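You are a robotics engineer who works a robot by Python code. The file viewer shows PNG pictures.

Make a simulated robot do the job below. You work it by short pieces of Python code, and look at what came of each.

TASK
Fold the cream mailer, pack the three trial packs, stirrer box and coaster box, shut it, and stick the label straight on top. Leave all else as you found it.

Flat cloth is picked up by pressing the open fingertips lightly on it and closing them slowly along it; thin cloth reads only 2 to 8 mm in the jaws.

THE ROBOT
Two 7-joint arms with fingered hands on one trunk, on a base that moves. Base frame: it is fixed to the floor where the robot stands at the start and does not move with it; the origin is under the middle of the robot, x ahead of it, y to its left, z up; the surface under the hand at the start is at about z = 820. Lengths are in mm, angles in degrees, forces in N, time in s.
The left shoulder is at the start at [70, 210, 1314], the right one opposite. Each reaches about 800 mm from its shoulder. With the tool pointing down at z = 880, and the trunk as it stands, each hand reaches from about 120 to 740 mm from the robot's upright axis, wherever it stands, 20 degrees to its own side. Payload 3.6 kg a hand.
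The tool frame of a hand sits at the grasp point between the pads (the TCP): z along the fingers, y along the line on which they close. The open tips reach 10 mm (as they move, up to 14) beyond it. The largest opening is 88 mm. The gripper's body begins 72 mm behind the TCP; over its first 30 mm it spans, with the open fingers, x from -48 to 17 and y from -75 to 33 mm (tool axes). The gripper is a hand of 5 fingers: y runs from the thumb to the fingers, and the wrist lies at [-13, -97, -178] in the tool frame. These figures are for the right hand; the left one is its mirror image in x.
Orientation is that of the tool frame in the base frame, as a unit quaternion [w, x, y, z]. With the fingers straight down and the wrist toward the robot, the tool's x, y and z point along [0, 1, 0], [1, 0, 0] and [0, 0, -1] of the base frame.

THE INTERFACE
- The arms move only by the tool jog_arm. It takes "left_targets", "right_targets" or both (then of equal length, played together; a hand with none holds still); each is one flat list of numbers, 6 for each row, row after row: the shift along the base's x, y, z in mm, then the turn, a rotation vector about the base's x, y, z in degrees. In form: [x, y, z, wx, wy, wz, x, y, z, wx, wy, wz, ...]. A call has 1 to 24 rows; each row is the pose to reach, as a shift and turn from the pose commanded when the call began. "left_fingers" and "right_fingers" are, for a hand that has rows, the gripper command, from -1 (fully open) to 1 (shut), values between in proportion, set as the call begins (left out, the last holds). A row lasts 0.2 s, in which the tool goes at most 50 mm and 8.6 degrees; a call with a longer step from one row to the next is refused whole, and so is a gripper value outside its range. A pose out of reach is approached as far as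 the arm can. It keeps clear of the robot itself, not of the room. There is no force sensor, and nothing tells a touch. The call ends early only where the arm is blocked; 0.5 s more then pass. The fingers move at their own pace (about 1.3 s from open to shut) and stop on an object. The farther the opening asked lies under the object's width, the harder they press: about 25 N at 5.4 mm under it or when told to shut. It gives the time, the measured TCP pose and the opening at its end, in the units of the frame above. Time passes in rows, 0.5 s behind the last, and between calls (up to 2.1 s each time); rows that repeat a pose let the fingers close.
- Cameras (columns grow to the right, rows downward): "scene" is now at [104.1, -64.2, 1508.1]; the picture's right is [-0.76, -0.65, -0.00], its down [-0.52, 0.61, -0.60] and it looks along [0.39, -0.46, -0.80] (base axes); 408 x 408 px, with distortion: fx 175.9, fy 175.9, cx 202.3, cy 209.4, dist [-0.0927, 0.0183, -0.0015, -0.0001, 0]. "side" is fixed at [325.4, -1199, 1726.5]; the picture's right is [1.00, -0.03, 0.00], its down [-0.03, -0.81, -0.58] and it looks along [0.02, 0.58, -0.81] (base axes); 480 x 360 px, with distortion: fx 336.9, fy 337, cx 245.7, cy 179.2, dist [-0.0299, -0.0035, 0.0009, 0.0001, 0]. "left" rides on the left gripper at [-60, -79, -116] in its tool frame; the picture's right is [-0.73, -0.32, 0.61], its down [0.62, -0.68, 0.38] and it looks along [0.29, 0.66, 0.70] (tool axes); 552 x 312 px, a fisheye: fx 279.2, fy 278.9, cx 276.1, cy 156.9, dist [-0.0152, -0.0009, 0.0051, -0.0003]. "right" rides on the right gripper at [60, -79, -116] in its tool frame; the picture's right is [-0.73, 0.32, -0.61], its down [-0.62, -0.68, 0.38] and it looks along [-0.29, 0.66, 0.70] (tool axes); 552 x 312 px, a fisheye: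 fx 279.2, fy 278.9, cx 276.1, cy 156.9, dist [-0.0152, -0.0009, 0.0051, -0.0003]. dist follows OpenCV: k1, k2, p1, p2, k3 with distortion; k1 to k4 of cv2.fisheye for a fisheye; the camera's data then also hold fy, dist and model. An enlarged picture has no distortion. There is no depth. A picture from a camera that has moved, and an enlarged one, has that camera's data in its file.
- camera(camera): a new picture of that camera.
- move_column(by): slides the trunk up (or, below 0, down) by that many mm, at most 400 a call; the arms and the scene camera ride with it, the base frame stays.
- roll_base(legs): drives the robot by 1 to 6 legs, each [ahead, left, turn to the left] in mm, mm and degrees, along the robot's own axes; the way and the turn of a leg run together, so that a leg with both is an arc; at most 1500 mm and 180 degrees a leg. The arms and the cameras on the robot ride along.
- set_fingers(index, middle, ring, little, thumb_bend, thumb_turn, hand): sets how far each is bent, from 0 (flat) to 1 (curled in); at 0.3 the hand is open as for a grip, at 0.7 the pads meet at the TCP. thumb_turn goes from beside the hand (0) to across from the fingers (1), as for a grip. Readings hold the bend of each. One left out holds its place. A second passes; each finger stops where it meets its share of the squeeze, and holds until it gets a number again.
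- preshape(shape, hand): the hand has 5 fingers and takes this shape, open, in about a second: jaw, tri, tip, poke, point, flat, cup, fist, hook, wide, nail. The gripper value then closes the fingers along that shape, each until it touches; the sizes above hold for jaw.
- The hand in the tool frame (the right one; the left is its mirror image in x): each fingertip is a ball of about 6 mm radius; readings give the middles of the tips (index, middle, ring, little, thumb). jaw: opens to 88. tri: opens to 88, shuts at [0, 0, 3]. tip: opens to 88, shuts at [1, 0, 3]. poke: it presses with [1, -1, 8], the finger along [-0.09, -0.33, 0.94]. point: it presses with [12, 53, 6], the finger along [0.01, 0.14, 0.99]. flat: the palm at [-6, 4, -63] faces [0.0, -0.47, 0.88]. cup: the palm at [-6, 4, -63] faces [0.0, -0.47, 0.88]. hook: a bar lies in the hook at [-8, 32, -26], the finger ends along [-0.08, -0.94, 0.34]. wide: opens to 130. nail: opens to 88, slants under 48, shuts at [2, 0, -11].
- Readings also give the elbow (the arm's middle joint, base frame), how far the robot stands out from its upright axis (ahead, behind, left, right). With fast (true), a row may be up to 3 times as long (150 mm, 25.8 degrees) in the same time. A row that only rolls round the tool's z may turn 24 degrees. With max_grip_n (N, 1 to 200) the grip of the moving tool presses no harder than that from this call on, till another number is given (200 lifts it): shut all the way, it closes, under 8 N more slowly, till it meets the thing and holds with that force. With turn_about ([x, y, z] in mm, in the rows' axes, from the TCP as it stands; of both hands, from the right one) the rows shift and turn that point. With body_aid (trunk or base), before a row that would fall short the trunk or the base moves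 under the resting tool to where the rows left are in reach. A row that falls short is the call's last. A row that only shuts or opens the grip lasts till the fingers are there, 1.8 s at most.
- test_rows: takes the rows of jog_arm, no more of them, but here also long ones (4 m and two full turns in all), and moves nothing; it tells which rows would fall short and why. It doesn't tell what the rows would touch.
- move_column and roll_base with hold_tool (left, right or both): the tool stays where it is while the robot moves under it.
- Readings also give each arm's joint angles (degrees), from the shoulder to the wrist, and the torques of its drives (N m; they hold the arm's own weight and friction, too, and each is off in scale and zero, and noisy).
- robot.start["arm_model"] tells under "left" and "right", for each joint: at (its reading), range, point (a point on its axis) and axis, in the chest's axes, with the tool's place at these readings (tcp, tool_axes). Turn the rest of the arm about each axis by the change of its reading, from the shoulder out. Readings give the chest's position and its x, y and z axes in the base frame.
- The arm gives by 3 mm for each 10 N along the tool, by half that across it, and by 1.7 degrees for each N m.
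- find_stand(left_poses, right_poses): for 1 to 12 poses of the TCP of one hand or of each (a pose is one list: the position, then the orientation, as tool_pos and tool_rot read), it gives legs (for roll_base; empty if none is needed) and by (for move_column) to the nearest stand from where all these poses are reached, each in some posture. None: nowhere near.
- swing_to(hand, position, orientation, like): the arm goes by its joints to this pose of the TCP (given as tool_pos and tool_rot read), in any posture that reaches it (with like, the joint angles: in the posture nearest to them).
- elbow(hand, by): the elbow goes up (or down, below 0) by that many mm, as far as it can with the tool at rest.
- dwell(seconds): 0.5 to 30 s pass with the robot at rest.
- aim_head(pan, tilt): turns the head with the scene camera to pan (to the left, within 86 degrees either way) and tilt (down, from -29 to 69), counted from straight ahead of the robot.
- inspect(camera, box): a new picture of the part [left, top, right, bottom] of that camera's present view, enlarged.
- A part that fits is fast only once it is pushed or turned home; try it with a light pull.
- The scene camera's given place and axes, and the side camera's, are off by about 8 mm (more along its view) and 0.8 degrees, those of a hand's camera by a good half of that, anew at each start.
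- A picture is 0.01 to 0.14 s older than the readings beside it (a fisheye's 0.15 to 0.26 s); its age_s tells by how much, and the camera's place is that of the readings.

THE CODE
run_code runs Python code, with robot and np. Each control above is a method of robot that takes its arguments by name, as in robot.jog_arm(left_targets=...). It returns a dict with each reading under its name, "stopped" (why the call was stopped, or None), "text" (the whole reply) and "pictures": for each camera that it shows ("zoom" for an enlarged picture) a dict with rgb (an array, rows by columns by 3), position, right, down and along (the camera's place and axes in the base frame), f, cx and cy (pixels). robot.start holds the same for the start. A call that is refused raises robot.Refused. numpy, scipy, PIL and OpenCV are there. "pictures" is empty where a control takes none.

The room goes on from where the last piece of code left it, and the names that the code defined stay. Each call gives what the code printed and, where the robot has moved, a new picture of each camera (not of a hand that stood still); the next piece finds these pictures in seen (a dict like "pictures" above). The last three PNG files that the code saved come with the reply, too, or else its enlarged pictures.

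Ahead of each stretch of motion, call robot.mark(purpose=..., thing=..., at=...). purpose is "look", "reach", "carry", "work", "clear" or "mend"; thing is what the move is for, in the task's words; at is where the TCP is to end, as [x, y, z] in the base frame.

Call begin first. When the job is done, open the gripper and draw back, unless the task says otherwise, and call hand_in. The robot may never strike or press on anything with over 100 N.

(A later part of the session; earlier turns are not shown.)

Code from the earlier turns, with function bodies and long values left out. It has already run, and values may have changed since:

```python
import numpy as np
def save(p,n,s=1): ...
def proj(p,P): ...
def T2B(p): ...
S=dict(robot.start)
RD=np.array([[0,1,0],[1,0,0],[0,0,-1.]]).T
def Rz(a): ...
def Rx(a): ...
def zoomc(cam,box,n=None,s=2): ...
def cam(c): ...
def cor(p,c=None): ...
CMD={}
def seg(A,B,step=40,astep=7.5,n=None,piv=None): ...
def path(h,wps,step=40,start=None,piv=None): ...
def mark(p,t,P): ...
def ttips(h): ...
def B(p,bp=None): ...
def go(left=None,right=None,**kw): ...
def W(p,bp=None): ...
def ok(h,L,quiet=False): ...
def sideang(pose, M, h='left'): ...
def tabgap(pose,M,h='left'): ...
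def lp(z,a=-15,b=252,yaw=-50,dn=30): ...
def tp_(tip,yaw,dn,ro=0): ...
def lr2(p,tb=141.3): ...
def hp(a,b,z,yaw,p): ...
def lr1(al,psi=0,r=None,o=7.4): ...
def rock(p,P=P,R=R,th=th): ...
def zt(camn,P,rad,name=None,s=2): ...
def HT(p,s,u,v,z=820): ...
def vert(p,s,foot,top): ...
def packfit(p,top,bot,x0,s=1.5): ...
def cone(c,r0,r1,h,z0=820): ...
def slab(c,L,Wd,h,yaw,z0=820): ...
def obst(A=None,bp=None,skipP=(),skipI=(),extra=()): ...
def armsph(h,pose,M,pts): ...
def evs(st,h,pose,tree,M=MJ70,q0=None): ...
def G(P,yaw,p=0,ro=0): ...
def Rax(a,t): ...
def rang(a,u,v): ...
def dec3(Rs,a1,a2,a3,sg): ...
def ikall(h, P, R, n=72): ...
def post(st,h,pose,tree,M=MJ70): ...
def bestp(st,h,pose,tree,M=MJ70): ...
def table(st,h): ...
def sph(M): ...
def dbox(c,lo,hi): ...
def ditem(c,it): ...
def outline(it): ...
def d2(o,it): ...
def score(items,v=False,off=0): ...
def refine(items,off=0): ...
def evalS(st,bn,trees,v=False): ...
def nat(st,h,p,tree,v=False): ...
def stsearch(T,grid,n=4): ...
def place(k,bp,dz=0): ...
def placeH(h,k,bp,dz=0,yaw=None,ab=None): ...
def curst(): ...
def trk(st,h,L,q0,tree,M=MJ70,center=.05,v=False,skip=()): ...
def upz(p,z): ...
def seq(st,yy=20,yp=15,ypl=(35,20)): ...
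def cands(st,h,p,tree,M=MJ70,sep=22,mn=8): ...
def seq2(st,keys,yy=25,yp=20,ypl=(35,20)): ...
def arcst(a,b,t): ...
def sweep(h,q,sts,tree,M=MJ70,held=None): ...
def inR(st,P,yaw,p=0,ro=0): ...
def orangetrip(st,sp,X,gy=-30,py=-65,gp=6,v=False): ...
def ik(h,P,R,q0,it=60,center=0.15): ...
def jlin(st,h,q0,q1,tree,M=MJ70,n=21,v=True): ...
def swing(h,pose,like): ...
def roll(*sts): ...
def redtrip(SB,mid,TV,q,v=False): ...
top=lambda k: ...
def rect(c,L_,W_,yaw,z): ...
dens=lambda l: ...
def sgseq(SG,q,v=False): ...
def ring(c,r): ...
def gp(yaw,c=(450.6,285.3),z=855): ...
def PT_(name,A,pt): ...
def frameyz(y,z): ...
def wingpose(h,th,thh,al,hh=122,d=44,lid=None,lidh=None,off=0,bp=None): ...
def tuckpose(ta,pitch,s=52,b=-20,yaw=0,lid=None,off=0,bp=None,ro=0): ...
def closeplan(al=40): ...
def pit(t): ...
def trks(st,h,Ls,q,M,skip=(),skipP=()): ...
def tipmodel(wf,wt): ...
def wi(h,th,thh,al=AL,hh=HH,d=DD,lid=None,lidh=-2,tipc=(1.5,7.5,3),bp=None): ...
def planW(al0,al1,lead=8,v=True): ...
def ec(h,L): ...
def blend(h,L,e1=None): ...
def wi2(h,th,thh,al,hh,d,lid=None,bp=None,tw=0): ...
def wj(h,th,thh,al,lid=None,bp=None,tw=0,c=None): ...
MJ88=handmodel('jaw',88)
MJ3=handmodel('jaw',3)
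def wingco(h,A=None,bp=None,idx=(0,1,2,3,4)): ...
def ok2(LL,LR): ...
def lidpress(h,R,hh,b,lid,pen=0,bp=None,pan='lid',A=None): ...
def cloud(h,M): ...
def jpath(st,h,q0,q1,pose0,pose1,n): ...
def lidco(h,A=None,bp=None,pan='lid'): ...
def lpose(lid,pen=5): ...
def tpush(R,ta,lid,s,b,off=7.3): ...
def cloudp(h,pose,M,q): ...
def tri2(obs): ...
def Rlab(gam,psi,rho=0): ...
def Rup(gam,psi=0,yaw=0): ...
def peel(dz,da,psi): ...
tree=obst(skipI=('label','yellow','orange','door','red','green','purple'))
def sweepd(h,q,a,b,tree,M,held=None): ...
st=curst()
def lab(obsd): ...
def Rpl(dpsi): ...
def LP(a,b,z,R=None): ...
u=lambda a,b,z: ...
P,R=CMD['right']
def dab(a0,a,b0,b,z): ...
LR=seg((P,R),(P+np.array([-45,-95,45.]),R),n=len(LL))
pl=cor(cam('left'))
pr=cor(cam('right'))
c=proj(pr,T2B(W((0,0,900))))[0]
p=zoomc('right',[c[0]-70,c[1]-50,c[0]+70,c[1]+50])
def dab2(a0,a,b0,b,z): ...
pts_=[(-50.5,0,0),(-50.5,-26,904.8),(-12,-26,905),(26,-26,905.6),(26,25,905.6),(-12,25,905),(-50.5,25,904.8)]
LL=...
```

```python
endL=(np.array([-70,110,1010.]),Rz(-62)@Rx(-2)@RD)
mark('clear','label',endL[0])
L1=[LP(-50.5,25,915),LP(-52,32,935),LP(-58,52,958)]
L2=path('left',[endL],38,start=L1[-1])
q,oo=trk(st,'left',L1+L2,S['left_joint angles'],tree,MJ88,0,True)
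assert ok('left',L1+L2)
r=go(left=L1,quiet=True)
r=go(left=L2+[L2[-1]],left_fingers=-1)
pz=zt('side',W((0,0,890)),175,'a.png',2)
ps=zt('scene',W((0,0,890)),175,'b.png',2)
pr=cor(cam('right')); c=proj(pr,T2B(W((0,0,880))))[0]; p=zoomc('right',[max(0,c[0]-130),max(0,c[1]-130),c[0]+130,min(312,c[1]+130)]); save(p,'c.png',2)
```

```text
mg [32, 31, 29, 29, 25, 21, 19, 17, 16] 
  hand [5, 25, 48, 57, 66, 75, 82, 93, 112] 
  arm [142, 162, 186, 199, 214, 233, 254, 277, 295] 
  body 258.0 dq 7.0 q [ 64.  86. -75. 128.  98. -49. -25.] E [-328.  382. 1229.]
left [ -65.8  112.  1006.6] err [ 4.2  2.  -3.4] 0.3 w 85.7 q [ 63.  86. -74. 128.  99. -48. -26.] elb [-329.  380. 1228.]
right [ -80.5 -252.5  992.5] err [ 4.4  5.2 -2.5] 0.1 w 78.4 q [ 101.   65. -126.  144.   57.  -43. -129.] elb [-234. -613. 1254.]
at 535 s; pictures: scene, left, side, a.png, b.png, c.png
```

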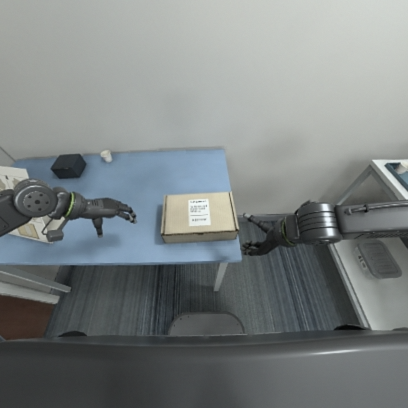

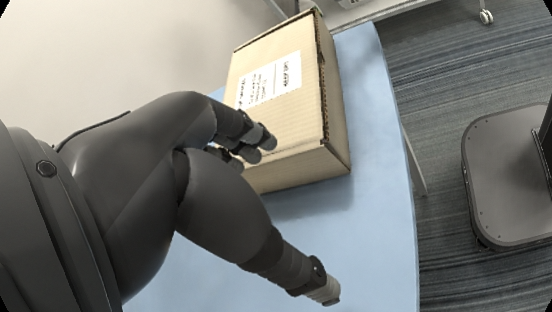

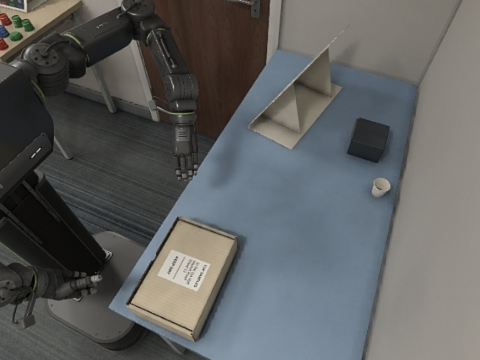

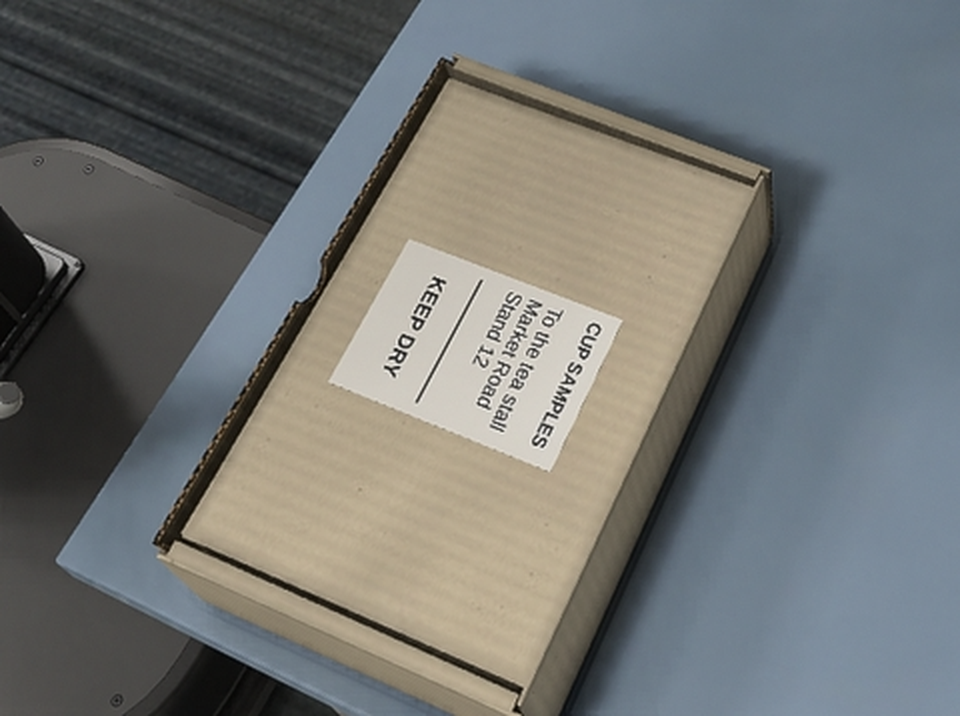

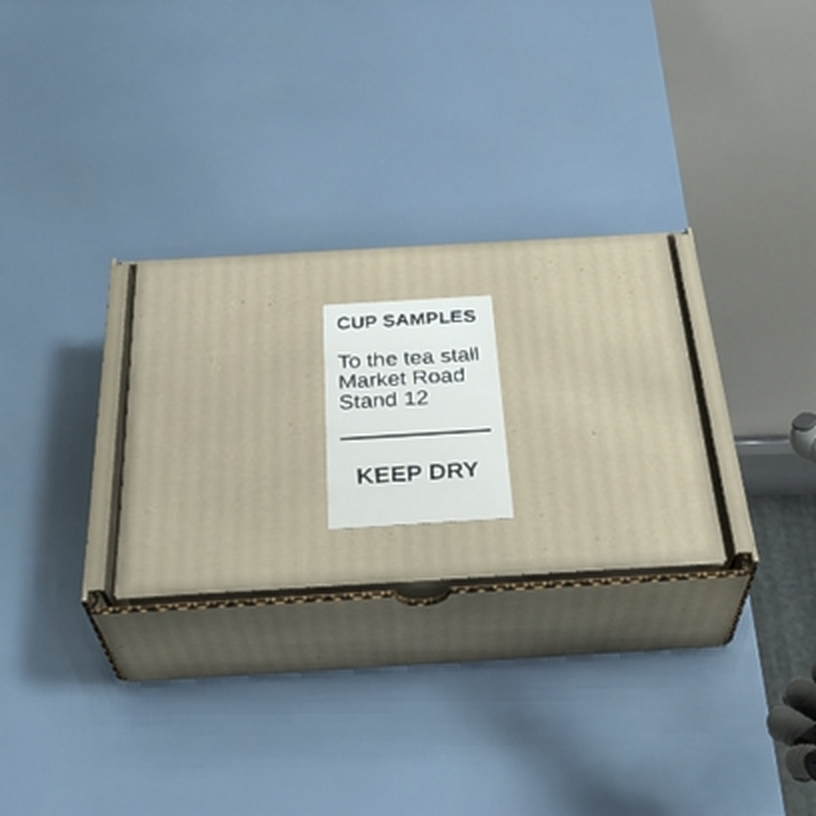

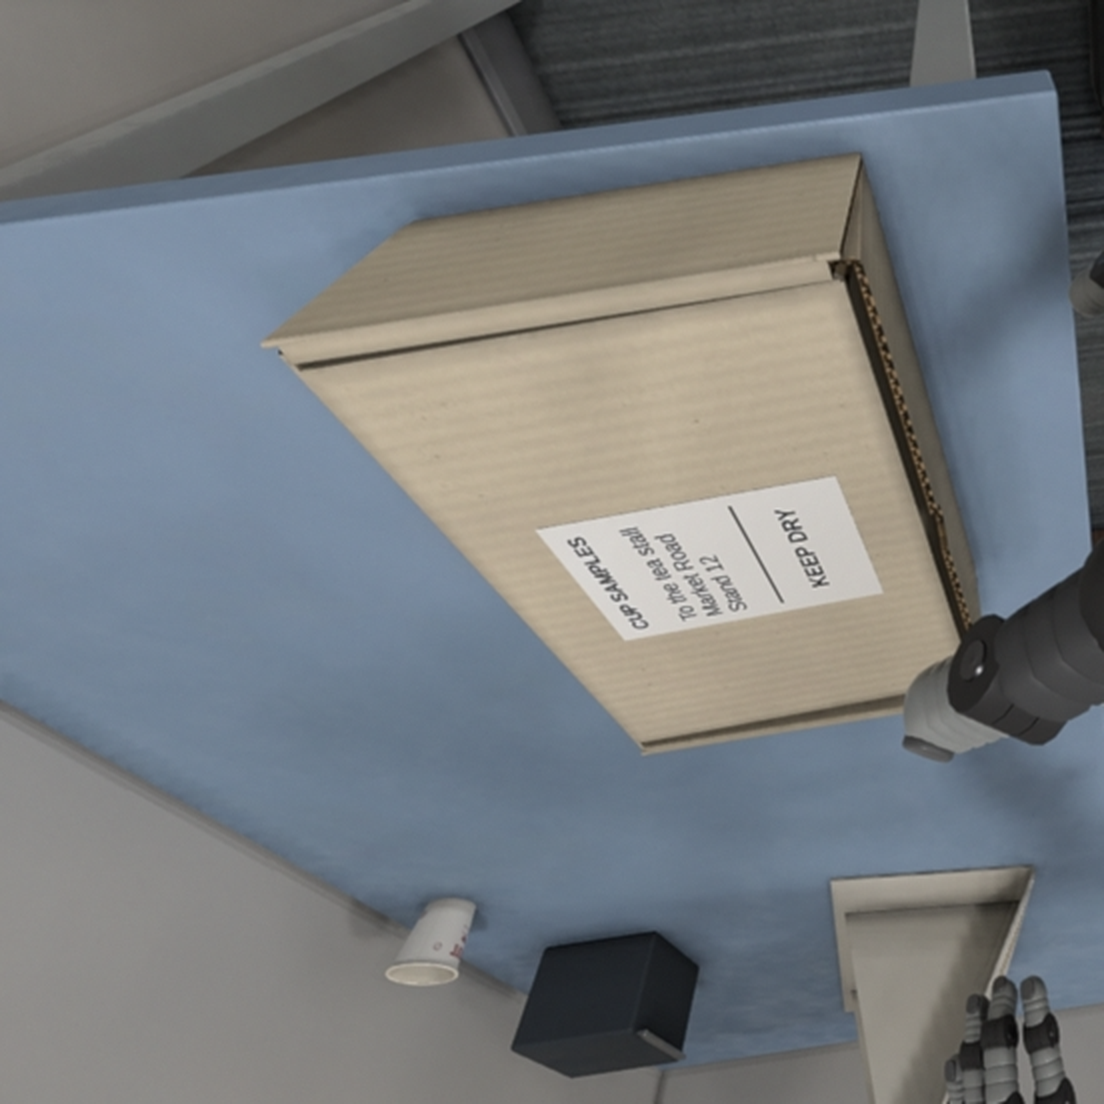

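```python
o4=lab({'nL':[(pz,2,408,239),(ps,2,329,529)],'nR':[(pz,2,328,382),(ps,2,514,517)],'fL':[(pz,2,622,317),(ps,2,322,305)],'fR':[(pz,2,550,471),(ps,2,491,295)],
 'lidFL':[(pz,2,449,79),(ps,2,115,596)],'lidFR':[(pz,2,182,535),(ps,2,724,562)],'lidBL':[(pz,2,756,185),(ps,2,136,264)],'lidBR':[(pz,2,520,689),(ps,2,667,236)]})
d=(o4['fL']+o4['fR']-o4['nL']-o4['nR']); e=(o4['lidBL']+o4['lidBR']-o4['lidFL']-o4['lidFR'])
print('label vs lid yaw',np.degrees(np.arctan2(d[1],d[0])-np.arctan2(e[1],e[0])),'centre offset',(o4['fL']+o4['fR']+o4['nL']+o4['nR'])/4-(o4['lidBL']+o4['lidBR']+o4['lidFL']+o4['lidFR'])/4)
a=robot.start['pictures']['side']['rgb']; b=cam('side')['rgb']
save(np.vstack([a,b]),'a.png',1.8)
print(B(ttips('right')).round(), B(ttips('left')).round())
```

```text
nL [-60.5  36.7 897.4] 0.0
nR [-59.8 -39.2 897.4] 0.1
fL [ 53.1  38.3 901.5] 0.3
fR [ 54.1 -38.2 900.8] 0.2
lidFL [-84.9 122.4 896. ] 0.3
lidFR [ -84.6 -122.3  894.8] 0.1
lidBL [ 84.4 124.3 899.8] 0.6
lidBR [  83.5 -123.2  900.2] 0.6
label vs lid yaw 0.4794075997551225 centre offset [-2.8590943  -0.8693381   1.57050526]
[[-157. -139.  947.]
 [-165. -128.  950.]
 [-175. -119.  952.]
 [-193. -119.  964.]
 [-116. -123. 1037.]] [[ -96.  188. 1005.]
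 [ -83.  193. 1003.]
 [ -71.  199. 1005.]
 [ -60.  207. 1020.]
 [-136.  278. 1006.]]
at 537 s; pictures: a.png
```

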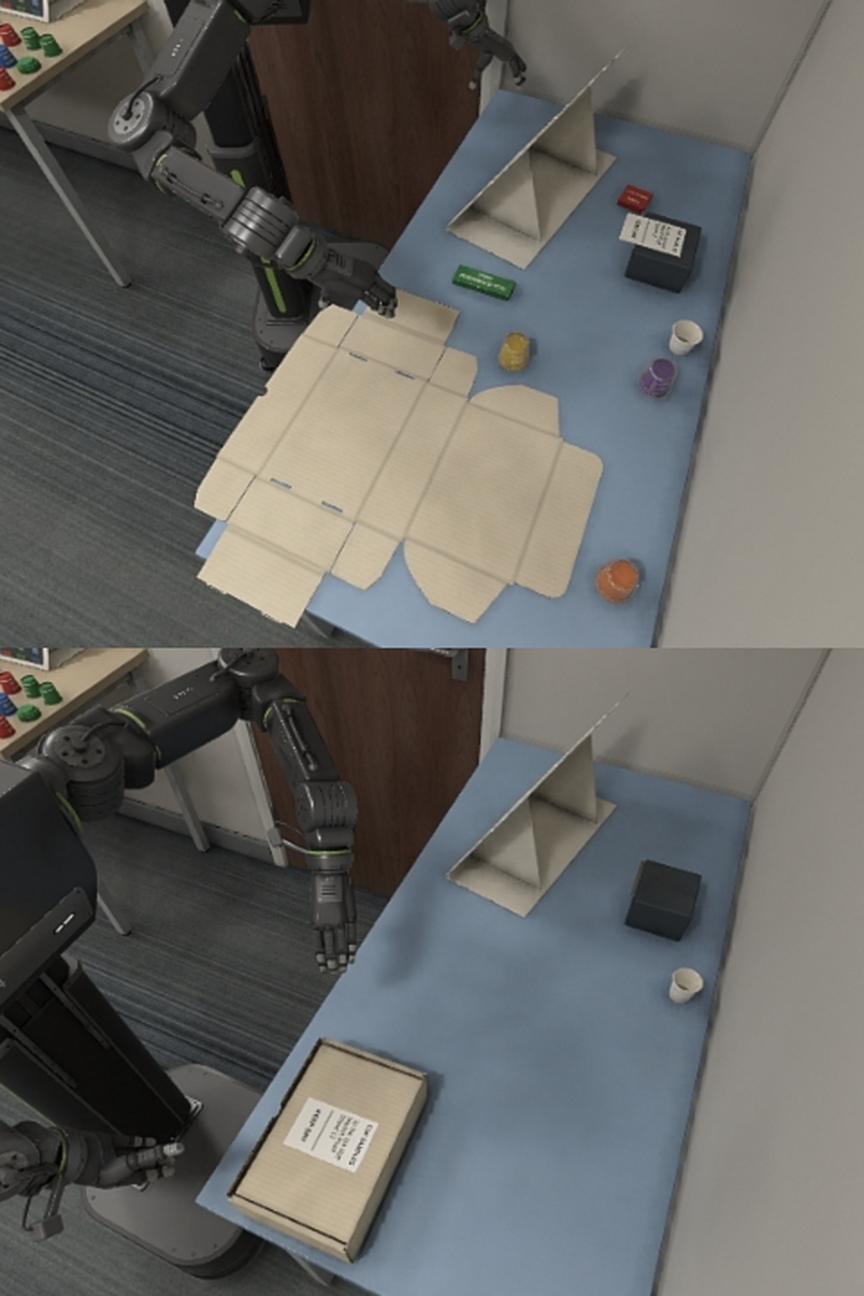

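Request:
hand_in()

```text
Handed in.
```

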